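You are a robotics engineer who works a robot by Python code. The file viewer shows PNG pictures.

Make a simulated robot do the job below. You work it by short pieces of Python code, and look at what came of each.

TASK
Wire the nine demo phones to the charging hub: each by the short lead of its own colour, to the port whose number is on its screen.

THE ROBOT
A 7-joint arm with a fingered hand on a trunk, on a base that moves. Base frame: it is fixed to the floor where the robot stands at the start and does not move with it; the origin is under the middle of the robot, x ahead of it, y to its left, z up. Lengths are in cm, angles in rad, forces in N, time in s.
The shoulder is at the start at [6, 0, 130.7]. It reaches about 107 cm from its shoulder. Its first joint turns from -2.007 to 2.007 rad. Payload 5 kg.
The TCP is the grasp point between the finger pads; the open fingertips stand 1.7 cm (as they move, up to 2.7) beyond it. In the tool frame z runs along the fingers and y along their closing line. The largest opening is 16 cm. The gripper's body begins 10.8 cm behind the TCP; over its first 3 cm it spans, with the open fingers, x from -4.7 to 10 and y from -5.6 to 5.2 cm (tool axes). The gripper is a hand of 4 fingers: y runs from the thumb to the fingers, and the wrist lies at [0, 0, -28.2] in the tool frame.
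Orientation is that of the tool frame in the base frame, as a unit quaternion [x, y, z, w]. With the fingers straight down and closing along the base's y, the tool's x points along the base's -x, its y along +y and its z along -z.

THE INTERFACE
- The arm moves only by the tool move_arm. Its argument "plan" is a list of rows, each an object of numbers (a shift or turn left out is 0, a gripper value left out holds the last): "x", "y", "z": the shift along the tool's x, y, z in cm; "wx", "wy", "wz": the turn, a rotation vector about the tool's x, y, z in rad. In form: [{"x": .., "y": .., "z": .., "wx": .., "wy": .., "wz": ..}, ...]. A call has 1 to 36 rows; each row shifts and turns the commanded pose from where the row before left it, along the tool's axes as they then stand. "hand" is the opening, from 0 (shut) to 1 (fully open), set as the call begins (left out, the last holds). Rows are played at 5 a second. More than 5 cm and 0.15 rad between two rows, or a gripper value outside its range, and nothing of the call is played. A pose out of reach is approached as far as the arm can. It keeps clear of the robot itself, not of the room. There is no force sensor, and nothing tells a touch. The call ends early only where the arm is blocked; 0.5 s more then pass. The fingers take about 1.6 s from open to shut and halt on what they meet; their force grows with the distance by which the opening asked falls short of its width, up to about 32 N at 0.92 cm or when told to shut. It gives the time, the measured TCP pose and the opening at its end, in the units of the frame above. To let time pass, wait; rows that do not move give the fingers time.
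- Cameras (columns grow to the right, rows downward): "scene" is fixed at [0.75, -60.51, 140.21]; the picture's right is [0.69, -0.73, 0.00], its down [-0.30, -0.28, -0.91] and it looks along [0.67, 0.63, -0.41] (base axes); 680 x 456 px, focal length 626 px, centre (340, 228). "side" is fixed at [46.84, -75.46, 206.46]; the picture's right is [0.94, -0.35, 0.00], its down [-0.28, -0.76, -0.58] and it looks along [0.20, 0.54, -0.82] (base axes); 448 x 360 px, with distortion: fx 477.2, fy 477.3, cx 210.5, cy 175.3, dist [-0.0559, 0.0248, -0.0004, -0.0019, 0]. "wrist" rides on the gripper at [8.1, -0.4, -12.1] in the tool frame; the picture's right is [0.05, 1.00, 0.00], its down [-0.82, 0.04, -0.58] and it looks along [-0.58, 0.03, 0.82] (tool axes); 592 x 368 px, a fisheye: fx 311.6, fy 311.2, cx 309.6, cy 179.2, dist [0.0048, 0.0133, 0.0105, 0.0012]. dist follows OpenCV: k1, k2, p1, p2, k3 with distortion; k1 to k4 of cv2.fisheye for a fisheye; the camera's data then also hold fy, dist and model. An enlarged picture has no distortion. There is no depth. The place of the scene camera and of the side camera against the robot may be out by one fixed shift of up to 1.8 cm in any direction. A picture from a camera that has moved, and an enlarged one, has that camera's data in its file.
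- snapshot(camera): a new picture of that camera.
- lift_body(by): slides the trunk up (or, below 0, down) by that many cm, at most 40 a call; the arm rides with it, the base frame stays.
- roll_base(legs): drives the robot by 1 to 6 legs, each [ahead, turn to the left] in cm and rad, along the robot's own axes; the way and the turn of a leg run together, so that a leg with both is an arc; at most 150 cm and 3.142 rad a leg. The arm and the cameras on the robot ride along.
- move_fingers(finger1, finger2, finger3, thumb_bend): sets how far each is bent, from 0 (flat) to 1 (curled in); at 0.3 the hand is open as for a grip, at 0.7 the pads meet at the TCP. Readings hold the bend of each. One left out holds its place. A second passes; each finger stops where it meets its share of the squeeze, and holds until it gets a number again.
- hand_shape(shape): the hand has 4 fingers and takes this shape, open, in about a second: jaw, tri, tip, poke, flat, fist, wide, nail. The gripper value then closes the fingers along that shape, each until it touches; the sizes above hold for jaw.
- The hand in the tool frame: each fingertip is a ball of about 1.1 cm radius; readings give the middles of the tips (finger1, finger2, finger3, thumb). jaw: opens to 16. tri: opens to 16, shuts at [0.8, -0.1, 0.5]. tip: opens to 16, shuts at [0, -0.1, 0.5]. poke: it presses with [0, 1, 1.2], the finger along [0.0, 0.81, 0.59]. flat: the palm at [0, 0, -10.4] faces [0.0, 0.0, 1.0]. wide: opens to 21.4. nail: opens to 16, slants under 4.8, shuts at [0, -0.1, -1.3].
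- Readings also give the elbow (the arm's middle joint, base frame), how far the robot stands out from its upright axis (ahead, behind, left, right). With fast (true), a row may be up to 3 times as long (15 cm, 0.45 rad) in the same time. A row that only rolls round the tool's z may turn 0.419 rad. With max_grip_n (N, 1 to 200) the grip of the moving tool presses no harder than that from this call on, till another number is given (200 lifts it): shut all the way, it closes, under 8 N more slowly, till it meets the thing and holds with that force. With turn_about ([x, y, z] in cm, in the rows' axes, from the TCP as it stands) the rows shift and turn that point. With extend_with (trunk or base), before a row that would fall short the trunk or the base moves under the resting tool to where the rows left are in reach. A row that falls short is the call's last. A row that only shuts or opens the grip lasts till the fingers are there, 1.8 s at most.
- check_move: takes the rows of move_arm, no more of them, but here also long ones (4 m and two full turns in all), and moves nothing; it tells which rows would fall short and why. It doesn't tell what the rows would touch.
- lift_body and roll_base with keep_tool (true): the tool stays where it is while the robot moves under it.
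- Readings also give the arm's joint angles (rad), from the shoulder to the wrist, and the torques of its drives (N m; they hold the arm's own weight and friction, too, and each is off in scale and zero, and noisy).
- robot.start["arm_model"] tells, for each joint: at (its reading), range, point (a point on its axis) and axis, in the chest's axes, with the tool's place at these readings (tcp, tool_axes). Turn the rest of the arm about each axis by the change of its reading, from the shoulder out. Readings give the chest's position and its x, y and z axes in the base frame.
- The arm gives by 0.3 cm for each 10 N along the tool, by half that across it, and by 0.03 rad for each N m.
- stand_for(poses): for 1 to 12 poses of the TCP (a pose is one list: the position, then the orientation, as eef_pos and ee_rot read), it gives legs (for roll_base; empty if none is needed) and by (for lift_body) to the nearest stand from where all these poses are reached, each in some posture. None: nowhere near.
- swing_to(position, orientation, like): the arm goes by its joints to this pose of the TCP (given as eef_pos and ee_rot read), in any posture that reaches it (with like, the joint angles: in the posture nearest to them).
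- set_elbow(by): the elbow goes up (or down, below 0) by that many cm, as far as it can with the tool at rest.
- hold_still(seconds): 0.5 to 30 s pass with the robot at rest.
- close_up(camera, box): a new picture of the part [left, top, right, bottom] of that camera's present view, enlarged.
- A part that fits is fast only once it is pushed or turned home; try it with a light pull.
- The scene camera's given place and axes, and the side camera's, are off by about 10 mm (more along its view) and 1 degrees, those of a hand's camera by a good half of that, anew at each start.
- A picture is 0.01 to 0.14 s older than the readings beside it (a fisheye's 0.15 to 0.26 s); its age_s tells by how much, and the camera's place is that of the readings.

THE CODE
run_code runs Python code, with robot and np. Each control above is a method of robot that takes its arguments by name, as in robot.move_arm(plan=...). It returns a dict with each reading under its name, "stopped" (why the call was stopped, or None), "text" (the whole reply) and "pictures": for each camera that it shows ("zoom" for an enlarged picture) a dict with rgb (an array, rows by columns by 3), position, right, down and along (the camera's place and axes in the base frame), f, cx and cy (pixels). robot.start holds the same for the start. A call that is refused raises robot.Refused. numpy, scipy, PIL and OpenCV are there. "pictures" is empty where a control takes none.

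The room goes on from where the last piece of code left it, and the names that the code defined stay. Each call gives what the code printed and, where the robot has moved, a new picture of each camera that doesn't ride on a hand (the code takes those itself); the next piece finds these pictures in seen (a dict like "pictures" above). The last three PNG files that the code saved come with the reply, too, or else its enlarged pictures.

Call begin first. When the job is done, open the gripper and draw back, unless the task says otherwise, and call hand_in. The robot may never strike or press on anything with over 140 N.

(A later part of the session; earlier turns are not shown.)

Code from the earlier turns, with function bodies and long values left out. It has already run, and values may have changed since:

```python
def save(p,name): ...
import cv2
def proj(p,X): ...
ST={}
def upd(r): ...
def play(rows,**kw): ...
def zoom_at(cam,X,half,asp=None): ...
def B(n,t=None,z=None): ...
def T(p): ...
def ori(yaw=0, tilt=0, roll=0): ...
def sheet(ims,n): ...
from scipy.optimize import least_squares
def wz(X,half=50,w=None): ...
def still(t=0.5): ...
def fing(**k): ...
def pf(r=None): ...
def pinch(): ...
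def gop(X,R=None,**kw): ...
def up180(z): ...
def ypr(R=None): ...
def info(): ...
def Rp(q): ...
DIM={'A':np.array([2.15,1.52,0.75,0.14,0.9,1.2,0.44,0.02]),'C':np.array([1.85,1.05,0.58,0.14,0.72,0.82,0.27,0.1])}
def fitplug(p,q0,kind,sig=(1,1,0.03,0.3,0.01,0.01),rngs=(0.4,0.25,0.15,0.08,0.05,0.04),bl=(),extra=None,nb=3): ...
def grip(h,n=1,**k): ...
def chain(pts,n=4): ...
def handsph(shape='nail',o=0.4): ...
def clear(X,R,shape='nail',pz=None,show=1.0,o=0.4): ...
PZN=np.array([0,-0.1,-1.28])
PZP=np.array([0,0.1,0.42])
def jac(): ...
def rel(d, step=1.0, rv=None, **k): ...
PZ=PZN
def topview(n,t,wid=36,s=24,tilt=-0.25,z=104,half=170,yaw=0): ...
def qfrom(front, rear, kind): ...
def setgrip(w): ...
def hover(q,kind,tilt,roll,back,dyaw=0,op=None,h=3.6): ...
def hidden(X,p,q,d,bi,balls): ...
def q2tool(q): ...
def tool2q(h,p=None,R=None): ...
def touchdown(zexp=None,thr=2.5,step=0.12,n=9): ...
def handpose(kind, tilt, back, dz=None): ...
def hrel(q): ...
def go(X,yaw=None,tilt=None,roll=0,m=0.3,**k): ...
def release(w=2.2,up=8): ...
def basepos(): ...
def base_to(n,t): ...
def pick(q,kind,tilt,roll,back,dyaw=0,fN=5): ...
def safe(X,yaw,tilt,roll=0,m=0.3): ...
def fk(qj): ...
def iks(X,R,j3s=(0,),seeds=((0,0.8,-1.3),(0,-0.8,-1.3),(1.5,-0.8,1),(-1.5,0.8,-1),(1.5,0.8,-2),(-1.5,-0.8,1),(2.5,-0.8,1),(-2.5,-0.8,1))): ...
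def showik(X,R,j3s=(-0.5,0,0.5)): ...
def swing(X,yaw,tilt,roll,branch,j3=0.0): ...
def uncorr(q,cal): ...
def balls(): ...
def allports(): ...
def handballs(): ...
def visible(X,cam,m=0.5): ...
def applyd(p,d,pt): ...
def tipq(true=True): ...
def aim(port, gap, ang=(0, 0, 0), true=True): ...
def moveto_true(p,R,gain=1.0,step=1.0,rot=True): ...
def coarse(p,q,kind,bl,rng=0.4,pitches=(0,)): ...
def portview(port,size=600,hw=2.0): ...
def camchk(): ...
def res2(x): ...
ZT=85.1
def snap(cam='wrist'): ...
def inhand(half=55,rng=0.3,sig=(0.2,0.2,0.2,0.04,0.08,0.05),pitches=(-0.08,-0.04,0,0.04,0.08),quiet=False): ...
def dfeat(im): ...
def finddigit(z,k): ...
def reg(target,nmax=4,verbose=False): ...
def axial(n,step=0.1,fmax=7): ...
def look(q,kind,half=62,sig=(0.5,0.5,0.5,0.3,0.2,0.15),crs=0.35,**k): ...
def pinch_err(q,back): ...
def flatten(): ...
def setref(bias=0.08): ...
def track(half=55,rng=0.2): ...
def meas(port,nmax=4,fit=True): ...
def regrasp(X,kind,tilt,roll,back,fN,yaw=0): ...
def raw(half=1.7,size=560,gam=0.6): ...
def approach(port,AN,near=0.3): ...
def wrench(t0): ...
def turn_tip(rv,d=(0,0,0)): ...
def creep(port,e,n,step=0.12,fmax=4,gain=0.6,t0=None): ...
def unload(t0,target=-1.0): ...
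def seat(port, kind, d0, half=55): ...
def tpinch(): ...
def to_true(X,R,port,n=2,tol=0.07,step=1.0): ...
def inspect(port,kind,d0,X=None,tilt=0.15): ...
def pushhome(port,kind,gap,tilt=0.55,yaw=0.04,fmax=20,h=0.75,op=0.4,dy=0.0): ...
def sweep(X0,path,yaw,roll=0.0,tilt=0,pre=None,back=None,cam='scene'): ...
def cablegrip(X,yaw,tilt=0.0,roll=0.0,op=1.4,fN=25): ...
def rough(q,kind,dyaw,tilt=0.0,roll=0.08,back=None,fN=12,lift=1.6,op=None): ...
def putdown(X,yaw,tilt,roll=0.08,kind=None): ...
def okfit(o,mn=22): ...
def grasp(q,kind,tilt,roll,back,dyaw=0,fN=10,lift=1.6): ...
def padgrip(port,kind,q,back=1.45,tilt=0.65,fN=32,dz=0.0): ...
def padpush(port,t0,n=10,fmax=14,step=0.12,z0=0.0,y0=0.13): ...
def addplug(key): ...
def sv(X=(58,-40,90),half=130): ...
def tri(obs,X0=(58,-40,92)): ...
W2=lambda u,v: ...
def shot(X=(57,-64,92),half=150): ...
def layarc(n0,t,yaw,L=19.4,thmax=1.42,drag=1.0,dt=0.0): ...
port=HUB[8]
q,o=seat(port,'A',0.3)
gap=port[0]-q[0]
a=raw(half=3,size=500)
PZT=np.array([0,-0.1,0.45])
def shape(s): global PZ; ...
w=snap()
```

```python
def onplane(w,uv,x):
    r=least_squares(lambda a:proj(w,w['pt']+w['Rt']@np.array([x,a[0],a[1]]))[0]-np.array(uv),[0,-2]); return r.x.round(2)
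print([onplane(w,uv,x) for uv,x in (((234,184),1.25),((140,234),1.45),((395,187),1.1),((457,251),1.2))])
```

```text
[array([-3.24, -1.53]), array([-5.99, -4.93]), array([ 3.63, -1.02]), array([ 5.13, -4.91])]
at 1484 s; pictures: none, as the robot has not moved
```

```python
_hs0=handsph
def handsph(shape='nail',o=0.4):
    if shape!='tip': return _hs0(shape,o)
    S=_hs0('nail',o)
    S['f2']=chain([(0,1.42+o,0.62,1.12),(0,3.25+o,-1.02,1.15),(0,4.9+.6*o,-4.9,1.35),(0,4.3,-10.1,1.3)])
    S['th']=chain([(0,-1.55-o,0.4,1.3),(0,-2.85-o,-1.53,1.35),(0,-5.75-.6*o,-4.93,1.7),(0,-4.3,-10.1,1.5)])
    return S
def csh(): return ST.get('shape','nail')
_cl0=clear
def clear(X,R,shape=None,pz=None,show=1.0,o=0.4): return _cl0(X,R,shape or csh(),pz,show,o)
def safe(X,yaw,tilt,roll=0,m=0.3):
    X0=pinch(); a=ypr(); y0=ST['yaw']
    for s in np.linspace(0.1,1,10):
        c=clear(X0+(np.array(X)-X0)*s,ori(y0+(yaw-y0)*s,a[1]+(tilt-a[1])*s,a[2]+(roll-a[2])*s),show=m)
        if c: raise RuntimeError('path blocked %s at %.1f'%(c,s))
def handballs():
    w=ST['r']['gripper_width']; o=0.1 if w>10 else max(0.1,(w-0.7)/2)
    S=handsph(csh(),o); s=np.array([x for k in('f2','th','f1','f3') for x in S[k]]); return ST['p']+s[:,:3]@ST['R'].T,s[:,3]
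for tl in (0.45,0.55,0.65,0.75):
    print(tl,clear(port+[-1.7,0,0],ori(0.05,tl,0.05),show=0.8,o=0.3), clear(port+[-2.6,0,0],ori(0.05,tl,0.05),show=0.8,o=0.9))
setgrip(3.2); go([62,-47.5,92],0.0,0.55,0.05,step=2); still()
def seat2(port,kind,q0,half=55,tries=((0,0),)):
    d=DIM[kind]; reg(port); z=applyd(wz(q0[:3]-0.7*Rp(q0)[:,0],half),ST['d'],ST['p']); bl=[(b[0]+ST['d'][:3],b[1]) for b in balls()]; best=None
    for dy,dp in tries:
        q1=q0.copy(); q1[3]+=dy; q1[4]+=dp; q1[:3]+=(Rp(q0)-Rp(q1))[:,0]*d[4]
        q1=coarse(z,q1,kind,bl,0.25)
        q2,o=fitplug(z,q1,kind,sig=(0.3,0.3,0.3,0.2,0.2,0.2),bl=bl,rngs=(0.2,0.12,0.08,0.05,0.04,0.03),nb=0,extra=lambda x:((x[:3]+Rp(x)[:,0]*(port[0]-x[0])/Rp(x)[0,0])-port)[1:]/0.08*0.02)
        if best is None or o['good']>best[1]['good']: best=(q2,o)
    q2,o=best; print('q',q2.round(2),'tip',(q2[:3]+Rp(q2)[:,0]*d[4]-port).round(2),'fit %d/%d'%(o['good'],o['n'])); return q2,o
q0=np.r_[0,0,0,-0.3,0.4,0.0]; q0[:3]=port+[0.1,0,0]-Rp(q0)[:,0]*0.9
q,o=seat2(port,'A',q0,tries=[(a,b) for a in(-0.1,0,0.1) for b in(-0.15,0,0.15)]); save(o['im'],'a.png')
```

```text
0.45 [('f2', 'hub', 0.6), ('th', 'hub', 0.33), ('th', 'A9', 0.42), ('f3', 'hub', -0.39), ('f3', 'shelf', 0.12), ('f3', 'phones', 0.22)] [('th', 'A9', -0.04), ('f3', 'hub', 0.33)]
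0.55 [('f2', 'hub', 0.58), ('th', 'hub', 0.34), ('th', 'A9', 0.36), ('f3', 'hub', -0.06), ('f3', 'shelf', 0.32), ('f3', 'phones', 0.65)] [('th', 'A9', -0.06), ('f3', 'hub', 0.68)]
0.65 [('f2', 'hub', 0.57), ('th', 'hub', 0.34), ('th', 'A9', 0.28), ('f3', 'hub', 0.27), ('f3', 'shelf', 0.6)] [('th', 'A9', -0.08)]
0.75 [('f2', 'hub', 0.56), ('th', 'hub', 0.35), ('th', 'A9', 0.2), ('f3', 'hub', 0.6)] [('th', 'A9', -0.08)]
q [ 68.36 -48.28  88.57  -0.33   0.42   0.08] tip [-0.08 -0.01  0.05] fit 98/101
at 1488 s; pictures: scene, side, a.png
```

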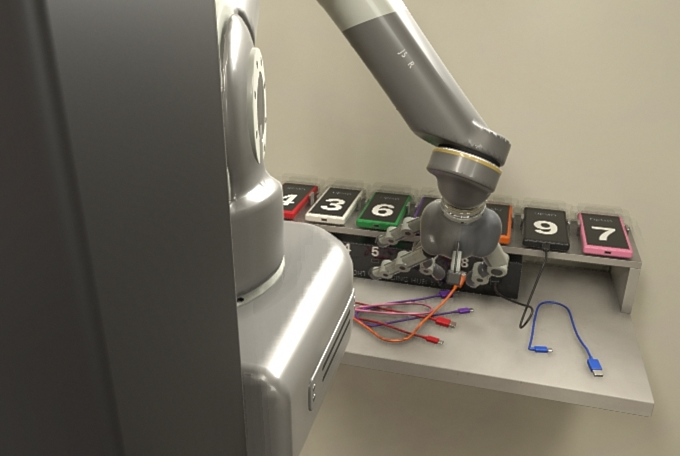

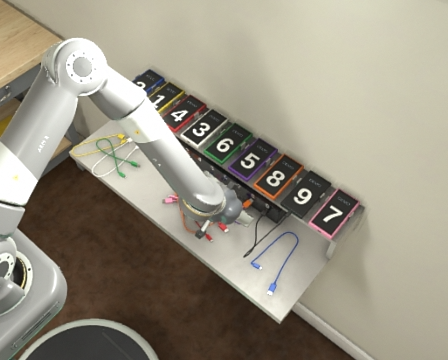

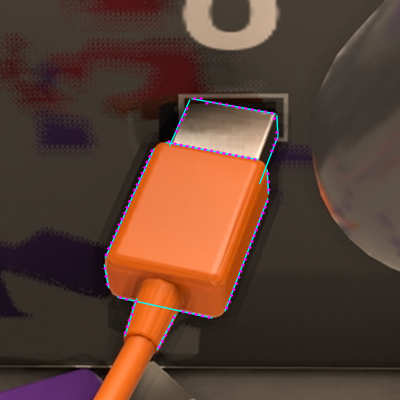

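```python
go([57,-47,99],0,0.55,0.0,step=2)
def tuck():
    for i in range(3):
        fing(finger3=1.0,finger1=0.0)
        if ST['r']['bend'][2]>0.95: break
    ST['shape']='tuck'; pf()
_hs1=handsph
def handsph(shape='nail',o=0.4):
    if shape!='tuck': return _hs1(shape,o)
    S=_hs1('tip',o); S['f3']=_hs0('poke',o)['f3']; return S
tuck(); still(); pf()
fing(finger2=0.63,thumb_bend=0.63); pf()
X=q[:3]-1.65*Rp(q)[:,0]; print(X,clear(X,ori(-0.28,0.85,0.1),o=0.9,show=1.0))
save(snap(),'a.png'); save(zoom_at('scene',B(pinch()+[0,0,4]),90),'b.png')
```

```text
fingers 14.25 [0.01, 0.62, 0.87, 0.62] [[3.01, 12.41, -1.55], [-0.06, 2.71, 0.59], [-3.07, -2.38, -2.19], [0.02, -2.89, 0.41]]
fingers 14.26 [0.0, 0.62, 0.91, 0.62] [[3.01, 12.41, -1.55], [-0.06, 2.71, 0.59], [-2.96, -2.54, -3.08], [0.02, -2.89, 0.41]]
fingers 14.07 [0.0, 0.63, 0.99, 0.63] [[2.98, 12.48, -1.45], [0.0, 2.55, 0.63], [-3.03, -2.48, -5.06], [0.08, -2.71, 0.45]]
[ 66.937 -47.799  87.892] [('f2', 'hub', 0.37), ('f1', 'hub', 0.95)]
at 1495 s; pictures: scene, side, a.png, b.png
```

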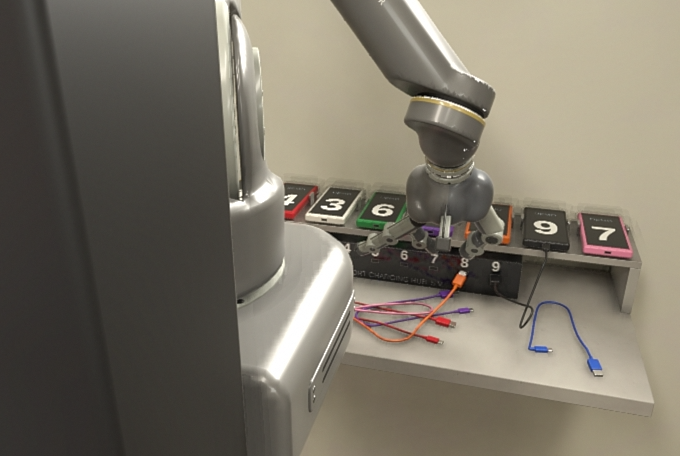

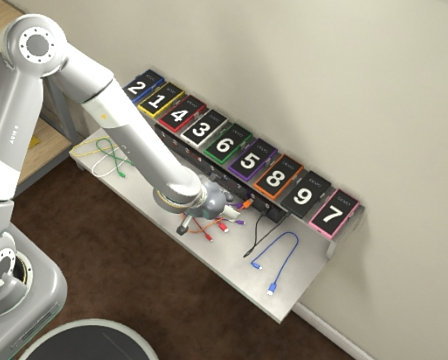

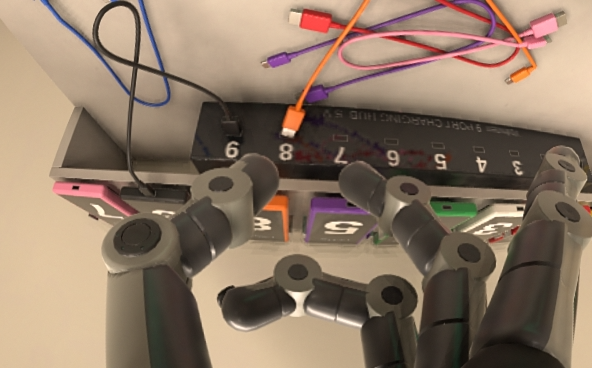

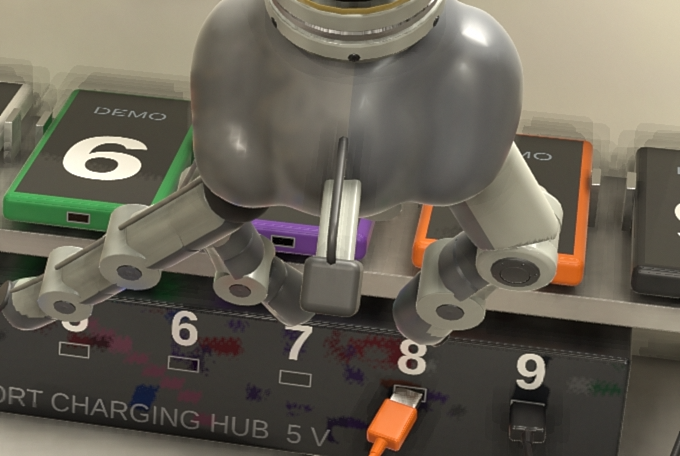

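```python
def handsph(shape='nail',o=0.4):
    if shape!='tuck': return _hs1(shape,o)
    S=_hs1('tip',o); S['f3']=chain([(-3,-2.5,-5.06,1.15),(-3,-0.3,-4.0,1.2),(-3,3.3,-5.2,1.35),(-3,4.3,-10.1,1.3)]); return S
def handballs():
    f=ST['r']['fingertips']; o=max(0.0,(f[1][1]-f[3][1]-3.1)/2)
    S=handsph(csh(),o); s=np.array([x for k in('f2','th','f1','f3') for x in S[k]]); return ST['p']+s[:,:3]@ST['R'].T,s[:,3]
play([{}],max_grip_n=12); pf()
PZT[:]=[0,-0.1,0.52]
R=ori(-0.28,0.85,0.1); ax=np.array([np.cos(-0.33),np.sin(-0.33),0])
go(X+[-3,0.8,4],-0.28,0.85,0.1,step=1.5); still(); to_true(X+[-0.5,0.15,2.0],R,port,n=1,step=1); q,o=seat2(port,'A',q); X=q[:3]-1.65*Rp(q)[:,0]
print(clear(X,R,o=1.1,show=1.0))
to_true(X,R,port,n=3,tol=0.06,step=0.6); print((tpinch()-X).round(2),ST['nobs'],ST['rms']); q,o=seat2(port,'A',q); print([ (Rp(q).T@(T(b[0]+ST['d'][:3])-q[:3])).round(2) for b in balls()])
def rawt(half=2.0,size=500,gam=0.6):
    w=snap(); X=T(ST['p']+ST['R']@(PZ+[-0.4,-0.1,0.5])); z=wz(X,max(45,half*24),w); c=proj(z,B(X))[0]; k=size/(2*half*z['f']/15.3)
    M=np.array([[k,0,size/2-k*c[0]],[0,k,size/2-k*c[1]]]); im=cv2.warpAffine(z['rgb'],M,(size,size),flags=cv2.INTER_CUBIC)[::-1,::-1]
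    im=im.astype(float)/max(np.percentile(im,99),1); return (np.clip(im,0,1)**gam*255).astype(np.uint8)
save(np.hstack([o['im'],rawt(2.6,400)]),'a.png'); info()
```

```text
fingers 14.15 [0.0, 0.63, 1.0, 0.63] [[2.98, 12.48, -1.45], [0.0, 2.55, 0.63], [-3.0, -2.52, -5.21], [0.08, -2.71, 0.45]]
q [ 68.18 -48.21  88.58  -0.31   0.41   0.09] tip [-0.26  0.06  0.05] fit 108/113
[('f2', 'hub', 0.57)]
[0.01 0.06 0.06] 3 0.005899545930569846
q [ 68.15 -48.23  88.53  -0.32   0.41   0.09] tip [-0.29  0.04  0.  ] fit 102/107
[array([-1.54,  2.72,  0.04]), array([-1.71, -2.54,  0.04])]
pinch [ 66.795 -47.754  88.056] yaw,tilt,roll [-0.28   0.854  0.103] j [-0.344, 1.262, -0.634, 1.997, 0.054, -1.018, -0.363] t 1502.4
at 1502 s; pictures: scene, side, a.png
```

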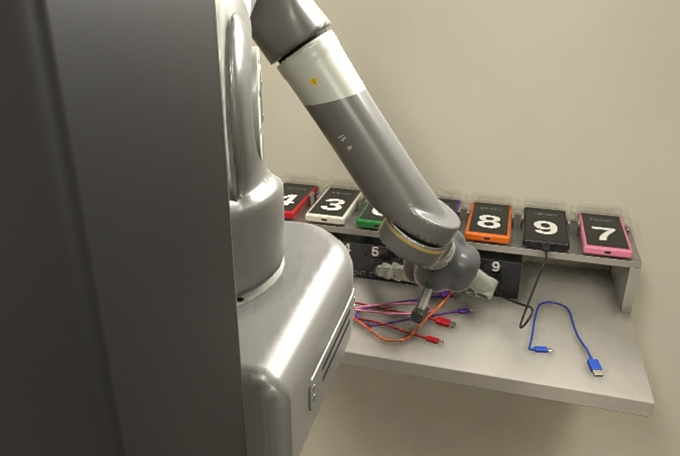

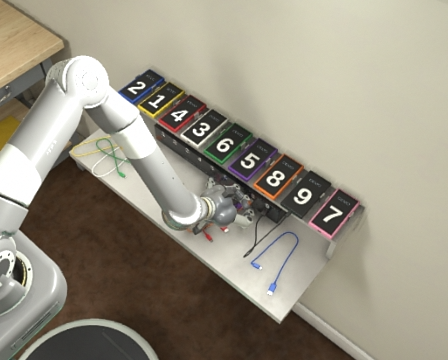

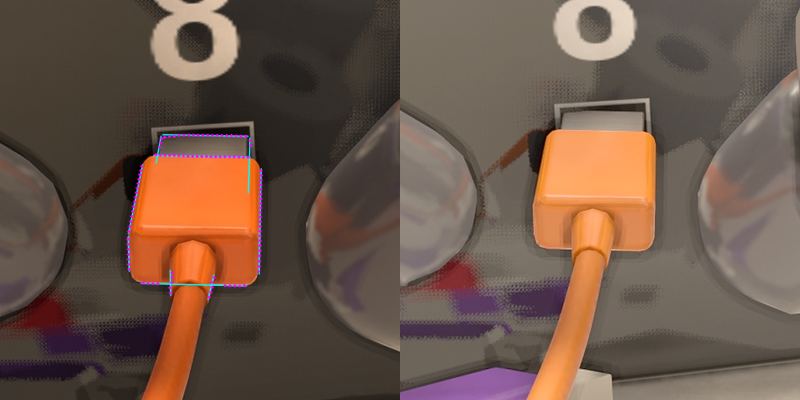

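```python
rel(0.22*Rp(q)[:,0]+[0,-0.05,0]); still(); snap(); reg(port,nmax=3); qq=q.copy(); qq[:3]+=0.2*Rp(q)[:,0]; qq[:3]-=T(ST['d'][:3])
fing(finger2=0.66,thumb_bend=0.66); pf(); a=rawt(2.2,400)
fing(finger2=0.74,thumb_bend=0.74); still(); pf(); b=rawt(2.2,400)
ST['kind']='A'; ST['hand']=q2tool(qq); q2,o=inhand(sig=(0.3,0.3,0.1,0.1,0.1,0.1))
save(np.hstack([a,b,o['im']]),'a.png')
```

```text
fingers 13.68 [0.0, 0.66, 1.0, 0.66] [[2.98, 12.54, -1.62], [0.03, 1.78, 0.51], [-3.0, -2.52, -5.21], [0.01, -2.04, 0.42]]
fingers 12.84 [0.0, 0.72, 1.0, 0.37] [[2.98, 12.54, -1.62], [-0.06, 0.68, 0.16], [-3.0, -2.52, -5.21], [0.04, -1.32, 0.21]]
in hand: tilt 0.415 yaw 0.006 roll -0.096 pos [-1.466 -0.349  1.248] fit 13 12 0.0027 balls [-1.72  0.99  0.53] [-1.8  -0.99  0.25]
at 1506 s; pictures: scene, side, a.png
```

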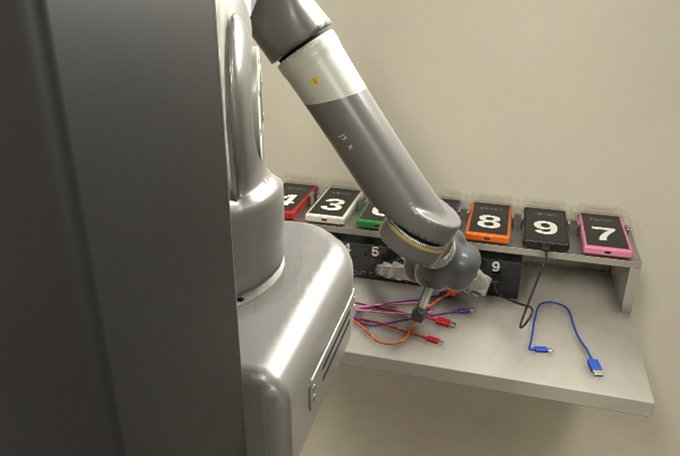

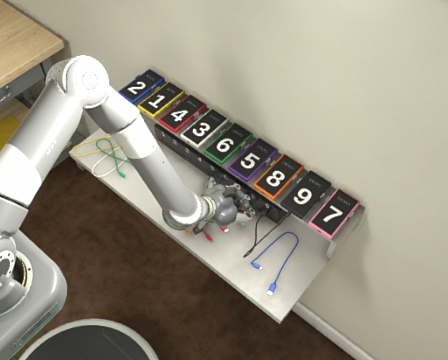

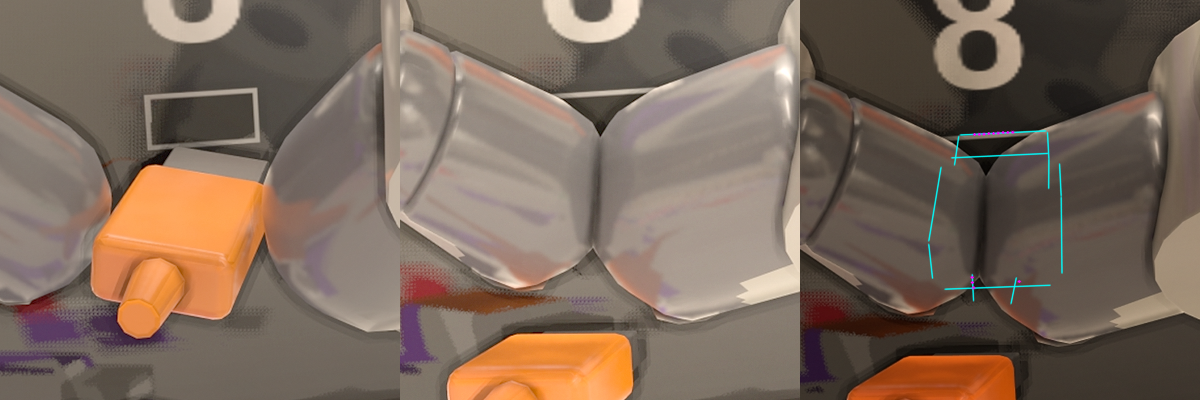

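```python
a=snap()['rgb']; fing(finger2=0.63,thumb_bend=0.63); ST['yaw']=-0.28; go([62,-47,94],-0.1,0.7,0.05,step=1.2); go([52,-42,106],0,0.2,0); shape('nail'); setgrip(14)
im2=topview(54,-40,wid=40,s=24,z=106,half=190); save(im2,'a.png'); save(a,'b.png')
```

```text
nail 15.96 [0.01, 0.3, 0.01, 0.3] [[3.05, 12.46, -1.47], [-0.02, 9.03, 0.63], [-3.0, 12.48, -1.52], [0.03, -9.33, 0.44]]
at 1517 s; pictures: scene, side, a.png, b.png
```

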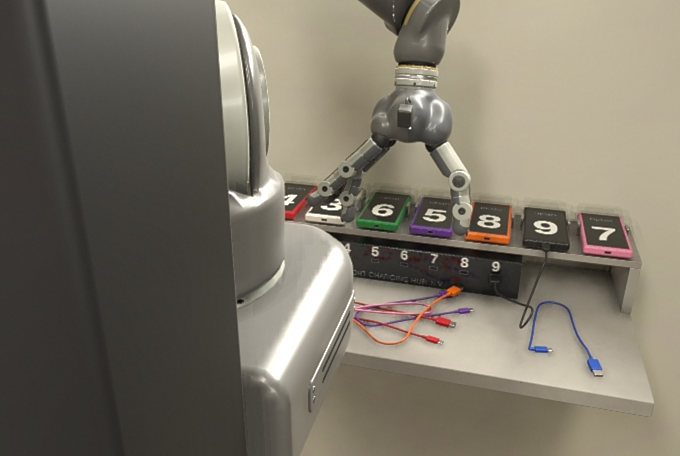

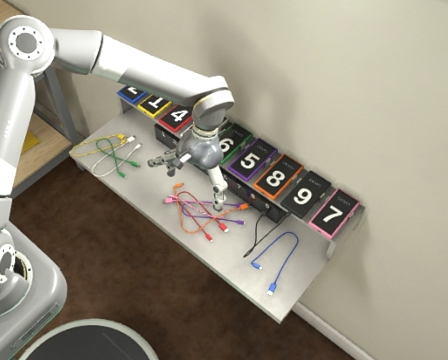

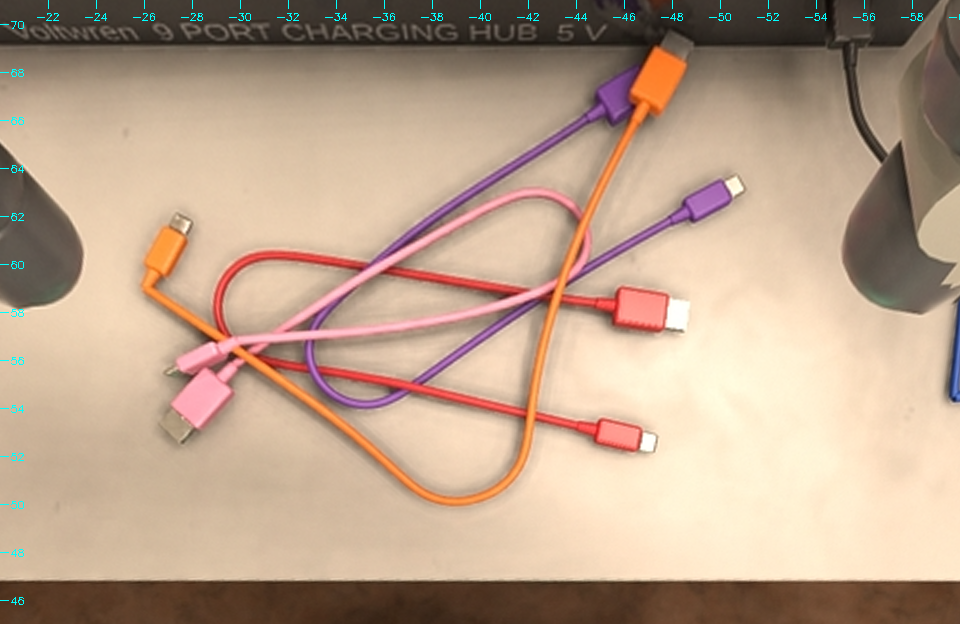

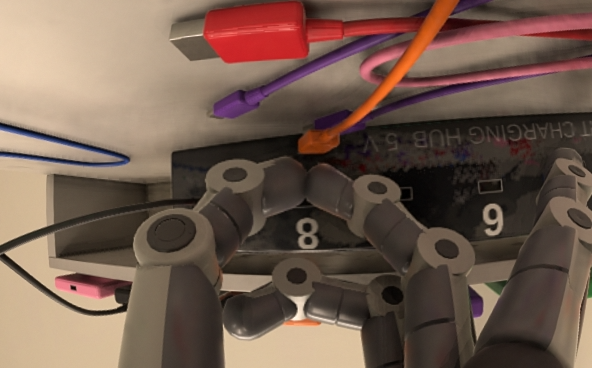

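```python
def cablegrip(X,yaw,tilt=0.0,roll=0.07,op=1.4,fN=25):
    R=ori(yaw,tilt,roll); X=np.array([X[0],X[1],ZT+2.1]); print([x for x in clear(X-[0,0,0.7],R,show=0.5,o=0.3) if x[1]!='table' or x[0] in('f1','f3')])
    if abs(ST['r']['gripper_width']-op)>0.3: setgrip(op)
    go(X+[0,0,6],yaw,tilt,roll); gop(X,R,step=1.5); still(); snap(); rel(X-pinch()); still()
    touchdown(thr=3.5); a=raw(half=2.2,size=350); grip(0.0,max_grip_n=fN); still(1); pf(); rel([0,0,0.8]); rel([0,0,0.8]); still(); b=raw(half=2.2,size=350)
    return np.hstack([a,b])
ST['yaw']=0; setgrip(1.4); go([48,-39,104],1.57,0,0.05)
im=cablegrip((50.15,-39.0),1.57,0,0.05); save(im,'a.png')
go([52,-38,93],1.57,0,0,step=1.0); go([56,-36,101],1.57,0,0,step=1.0); still(); a=zoom_at('scene',B([60,-38,93]),130)['rgb']; go([60,-35,109],1.57,0,0,step=1.0); still(1)
save(np.hstack([a,zoom_at('scene',B([60,-38,93]),130)['rgb']]),'b.png'); info()
```

```text
[]
touch [ 50.054 -39.052  86.255] [1.119 0.04  3.924]
nail 0.02 [0.15, 0.75, 0.23, 0.85] [[3.03, 10.85, -0.15], [-0.03, 0.72, -1.15], [-2.94, 10.0, 0.33], [-0.04, -1.13, -1.36]]
pinch [ 60.18  -34.696 109.01 ] yaw,tilt,roll [ 1.574  0.001 -0.002] j [-0.562, 0.771, -0.836, 1.745, -2.15, -1.105, -0.244] t 1549.7
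at 1550 s; pictures: scene, side, a.png, b.png
```

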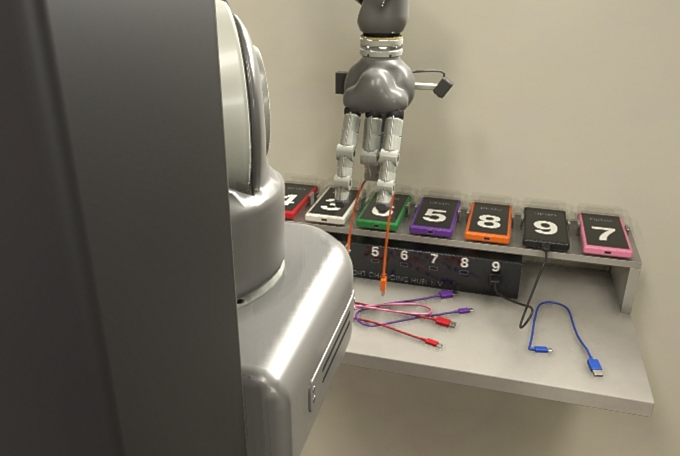

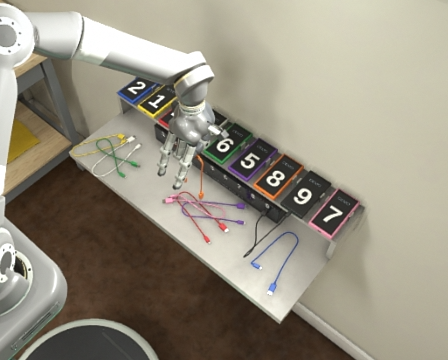

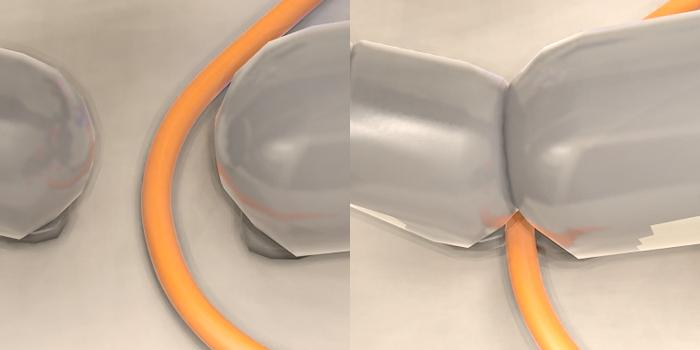

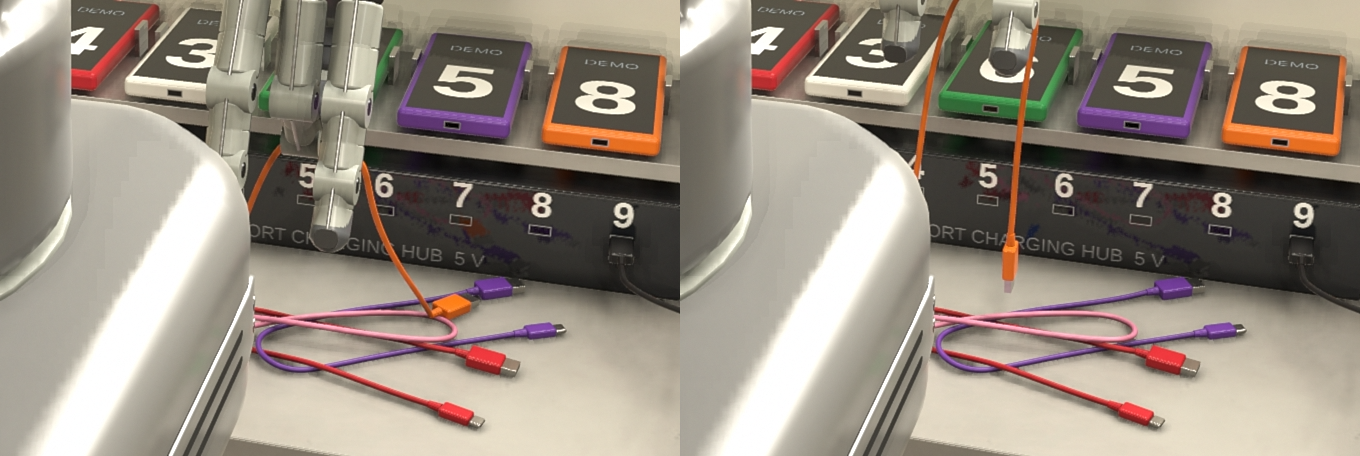

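```python
go([62,-35,111],1.57,0,0,step=1.0); ims=[]
for y in (1.57,2.2,1.0):
    go([62,-35,111],y,0,0,astep=0.05); still(2); ims.append(zoom_at('scene',B([62,-36,92]),55)['rgb'][:,140:540])
    ims.append(cv2.resize(up180(wz([62,-35,92],80)),(680,456))[:,140:540])
save(sheet(ims[0::2]+ims[1::2],3),'a.png')
```

```text
at 1567 s; pictures: scene, side, a.png
```

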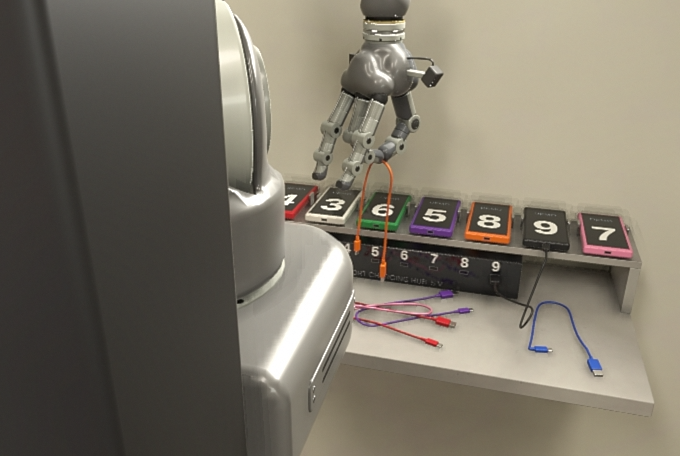

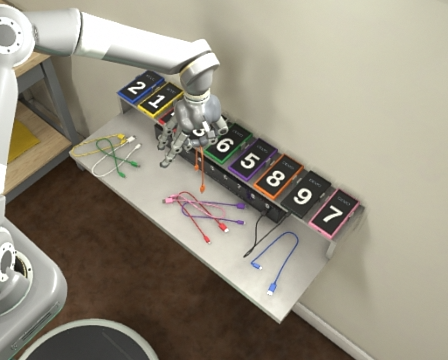

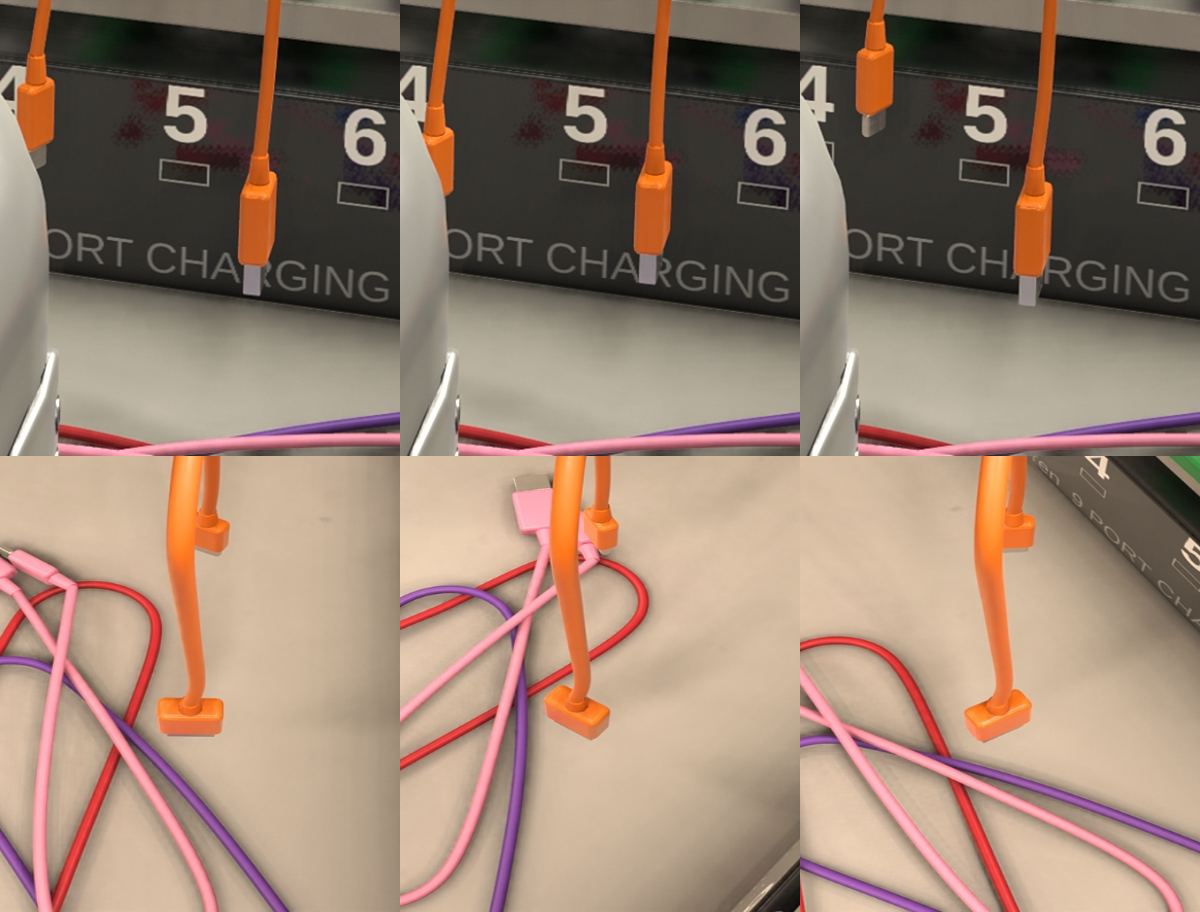

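```python
print('A',tri([(seen['scene'],(382,280)),(seen['side'],(203,193))]),'C',tri([(seen['scene'],(357,254)),(seen['side'],(199,171))]),pinch())
go([66.8,-29.7,110],1.57,0,0,step=0.8,astep=0.05); still(2); ims=[]
def shot(X=(60,-33,88),half=110):
    still(); ims.append(cv2.resize(up180(wz([63,-32,86],130)),(592,368)))
for X in ([66.8,-29.7,107.3],[66.5,-32,105],[65.5,-35,102.5],[62,-36,101]):
    go(X,1.57,0,0,step=0.5); shot()
save(sheet(ims,2),'a.png')
```

```text
A (array([ 61.1, -36.9,  90.7]), np.float64(0.1)) C (array([ 65.1, -31.8,  92.9]), np.float64(0.2)) [ 62.113 -34.994 110.883]
at 1582 s; pictures: scene, side, a.png
```

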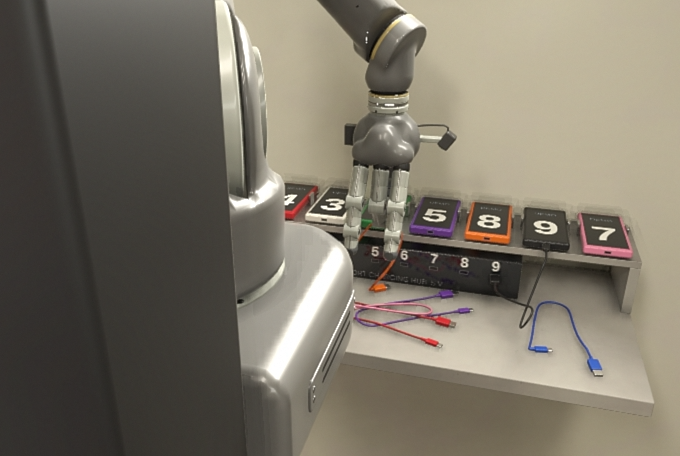

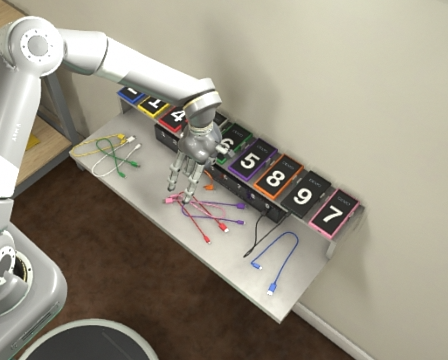

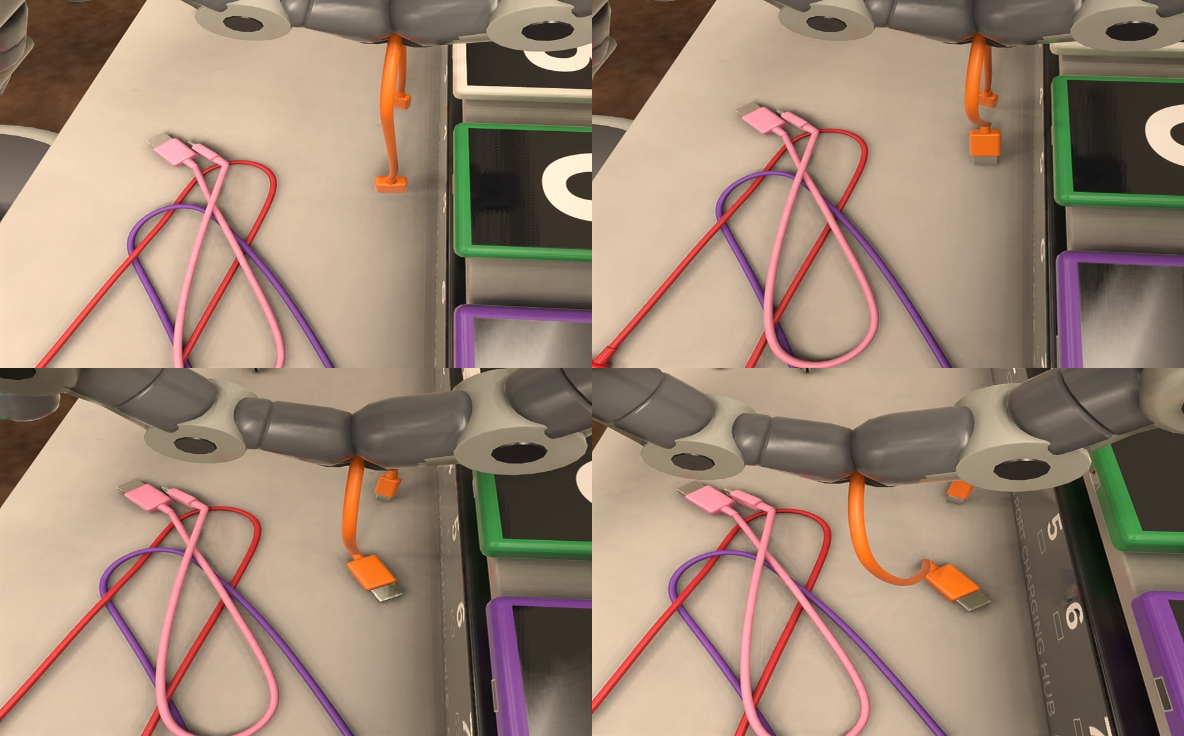

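```python
ims=[]
for X in ([56,-33,99.5],[50,-31,95],[45,-30,89.5]):
    go(X,1.57,0,0,step=0.7); shot()
grip(3/16,max_grip_n=200); still(); rel([0,0,4],1.5); go([48,-32,106],1.57,0,0); go([50,-34,106],0,-0.1,0); setgrip(14)
im2=topview(54,-34,wid=40,s=24,z=106,half=190); save(im2,'a.png')
```

```text
at 1602 s; pictures: scene, side, a.png
```

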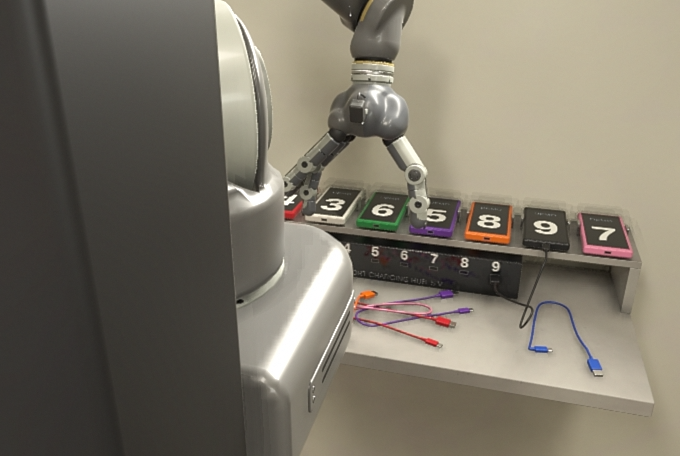

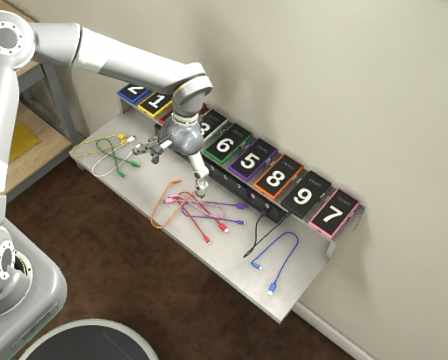

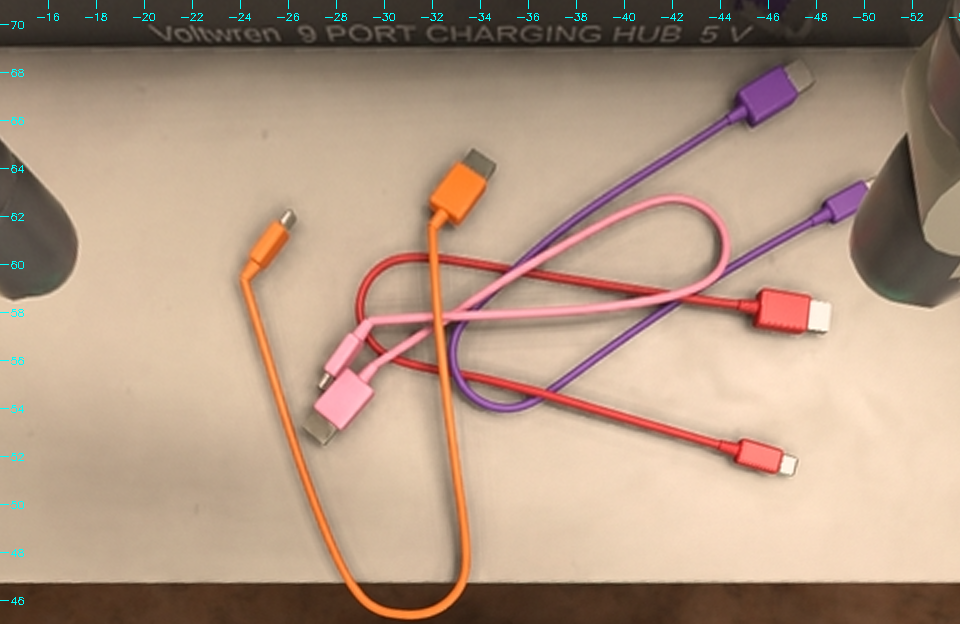

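```python
q=qfrom((485,157),(443,212),'A'); q[4]=-0.12; print(q); ST['yaw']=0
setgrip(2.9); go([56,-33,98],0,0.3,0.03)
im=rough(q,'A',-0.12-q[3],tilt=0.3,roll=0.03,back=1.3,op=2.9,fN=14); ST['yaw']=ypr()[0]
ST['hand']=handpose('A',0.3,1.0,1.15); q,o=inhand(rng=0.5,sig=(0.3,0.3,0.3,0.06,0.08,0.06))
save(np.hstack([im,o['im']]),'a.png'); info()
```

```text
[ 63.809 -33.713  85.475  -0.652  -0.12    0.   ]
clearance [('f1', 'table', -0.1)]
plug [ 63.76 -33.87  85.39  -0.59  -0.17  -0.01] fit 111/112 balls [-2.95  2.43  2.95] [-0.59 -2.26  3.45]
plug [ 63.83 -33.68  85.36  -0.59  -0.17  -0.01] fit 119/120 balls [-2.84  2.22  1.28] [-0.25 -2.34  1.83]
touch [ 62.705 -33.061  86.39 ] [ 0.44  -0.317  2.841]
nail 0.75 [0.22, 0.74, 0.27, 0.57] [[3.0, 10.19, 0.08], [0.04, 1.3, -1.22], [-3.04, 9.48, 0.5], [-0.08, -1.98, -1.4]]
in hand: tilt 0.196 yaw 0.044 roll 0.248 pos [-0.652 -0.309 -0.13 ] fit 95 92 0.0035 balls [-0.82  1.83  0.5 ] [-0.88 -1.31  1.5 ]
pinch [ 62.803 -32.951  87.787] yaw,tilt,roll [-0.065  0.297  0.033] j [-0.546, 1.152, -0.689, 1.84, -1.264, -0.625, 0.49] t 1621.7
at 1622 s; pictures: scene, side, a.png
```

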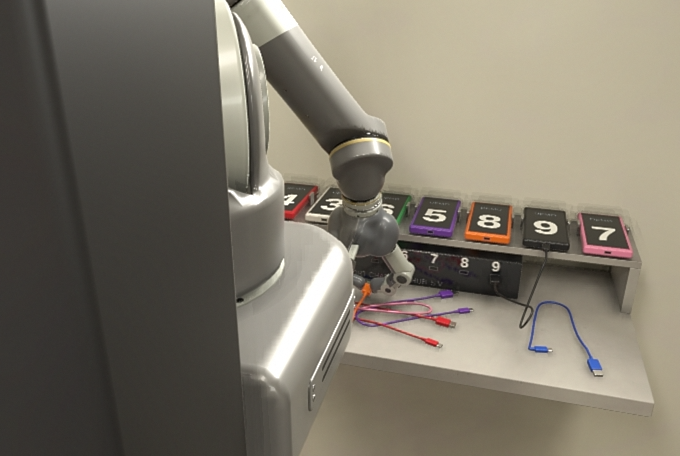

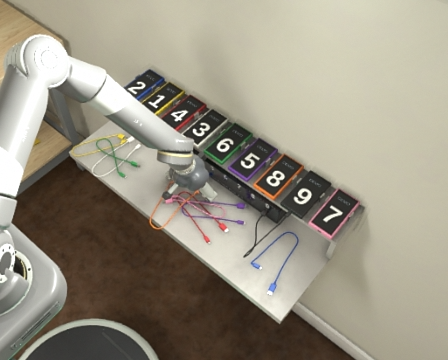

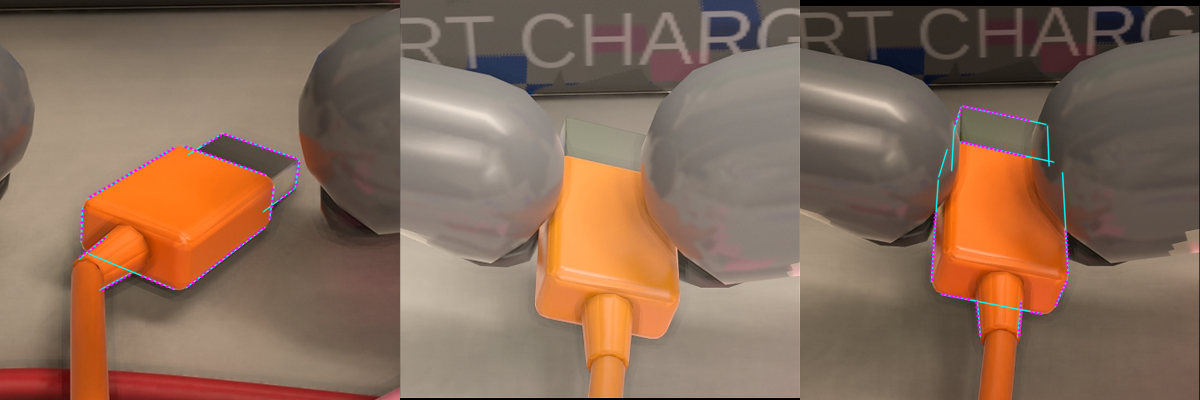

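```python
q=putdown([65.0,-31],0.1,0.28,0.03); print(q); q[3]=0.1
q,o=look(q,'A',sig=(0.6,0.6,0.15,0.2,0.1,0.04),crs=0.7); okfit(o); a=o['im']
rel([-2,0,1],1); setgrip(2.2)
q,o=hover(q,'A',0.68,0.125,2.5); okfit(o)
im=grasp(q,'A',0.68,0.125,2.5); save(np.hstack([a,im]),'a.png'); info()
```

```text
touch [ 65.174 -31.27   87.212] [ 0.189 -1.06   3.051]
[ 66.029 -31.428  85.475   0.142   0.      0.   ]
plug [ 66.13 -31.07  85.72   0.17  -0.01   0.  ] fit 71/84 balls [-0.74  2.55  3.27] [-1.11 -2.1   3.4 ]
clearance [('f1', 'table', 0.06)]
plug [ 66.17 -31.    85.62   0.15  -0.09   0.03] fit 42/50 balls [-2.94  2.14  2.85] [-2.94 -2.35  2.5 ]
plug [ 65.92 -31.    85.41   0.18  -0.24   0.01] fit 44/44 balls [-2.53  2.25  1.5 ] [-2.68 -2.22  1.01]
plug [ 65.98 -31.1   85.34   0.18  -0.23   0.  ] fit 42/42 balls [-2.79  2.23  1.43] [-2.94 -2.24  0.91]
touch [ 63.656 -31.442  86.687] [ 0.29  -0.246  3.521]
plug [ 65.87 -31.15  85.46   0.13  -0.26  -0.01] fit 36/37 balls [-2.63  2.17  0.76] [-2.54 -2.31  0.25]
nail 0.65 [0.17, 0.73, 0.22, 0.58] [[3.06, 10.49, 0.13], [0.01, 1.3, -1.06], [-3.0, 10.15, 0.15], [0.04, -1.9, -1.24]]
in hand: tilt 0.665 yaw 0.008 roll -0.072 pos [-1.312 -0.22   1.137] fit 31 30 0.0048 balls [-2.38  1.47  1.02] [-2.54 -1.73  0.91]
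pinch [ 63.507 -31.358  88.019] yaw,tilt,roll [0.153 0.681 0.125] j [-0.487, 1.197, -0.618, 2.012, -0.342, -1.031, -0.323] t 1647.7
at 1648 s; pictures: scene, side, a.png
```

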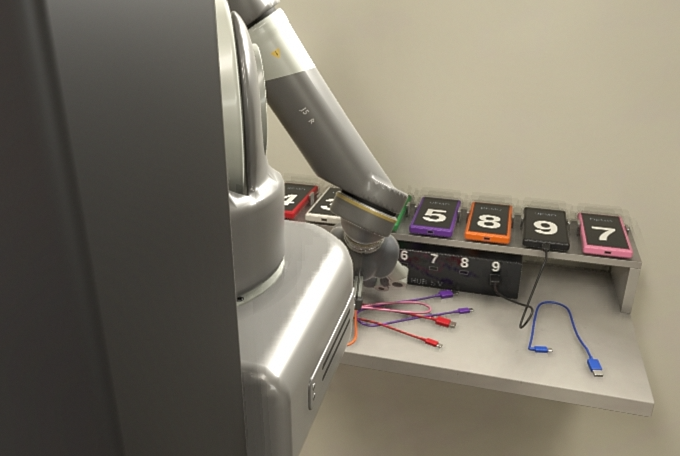

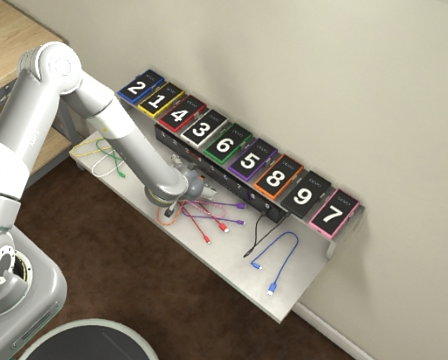

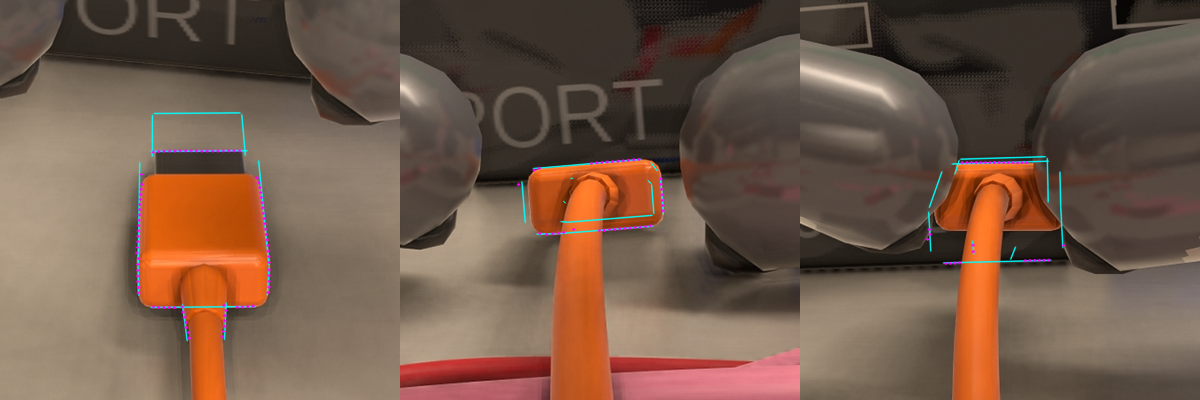

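```python
play([{}]*2,max_grip_n=32); still(); ST['yaw']=ypr()[0]
go([60,-35,92],0.05,0.5,0.06,step=1.0); go([57,-42,93],0,0.15,0.04,step=1.2); still(); flatten()
def inhand_multi(cands):
    best=None; w=snap(); kind=ST['kind']; q0=tool2q(cands[0]); z=wz(q0[:3]-0.7*Rp(q0)[:,0],55,w); bl=balls()
    for h in cands:
        q=coarse(z,tool2q(h),kind,bl,0.35,(-0.03,0,0.03))
        q2,o=fitplug(z,q,kind,sig=(0.3,0.3,0.3,0.05,0.08,0.06),bl=bl,rngs=(0.1,0.07,0.05,0.04,0.03),nb=0); o['z']=z
        if best is None or o['good']>best[1]['good']: best=(q2,o)
    q2,o=best; ST['hand']=q2tool(q2); ST['o']=o; b=[Rp(q2).T@(T(b[0])-q2[:3]) for b in bl]
    print(hrel(q2),'fit',o['n'],o['good'],round(o['med'],4),'balls',b[0].round(2),b[1].round(2)); return q2,o
q,o=inhand_multi([handpose('A',tl,bk,dz) for tl in (0.6,0.7,0.8,0.9) for bk,dz in ((2.2,0.9),(2.4,0.6))])
save(np.hstack([o['im'],raw(half=1.8,size=400)]),'a.png')
```

```text
fingers 13.2 [0.01, 0.73, 0.0, 0.58] [[2.96, 12.57, -1.75], [0.01, 1.3, -1.06], [-3.01, 12.75, -1.58], [0.04, -1.9, -1.24]]
in hand: tilt 0.703 yaw 0.005 roll -0.014 pos [-1.201 -0.215  1.056] fit 31 29 0.0048 balls [-2.28  1.51  0.85] [-2.44 -1.69  0.93]
at 1655 s; pictures: scene, side, a.png
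```

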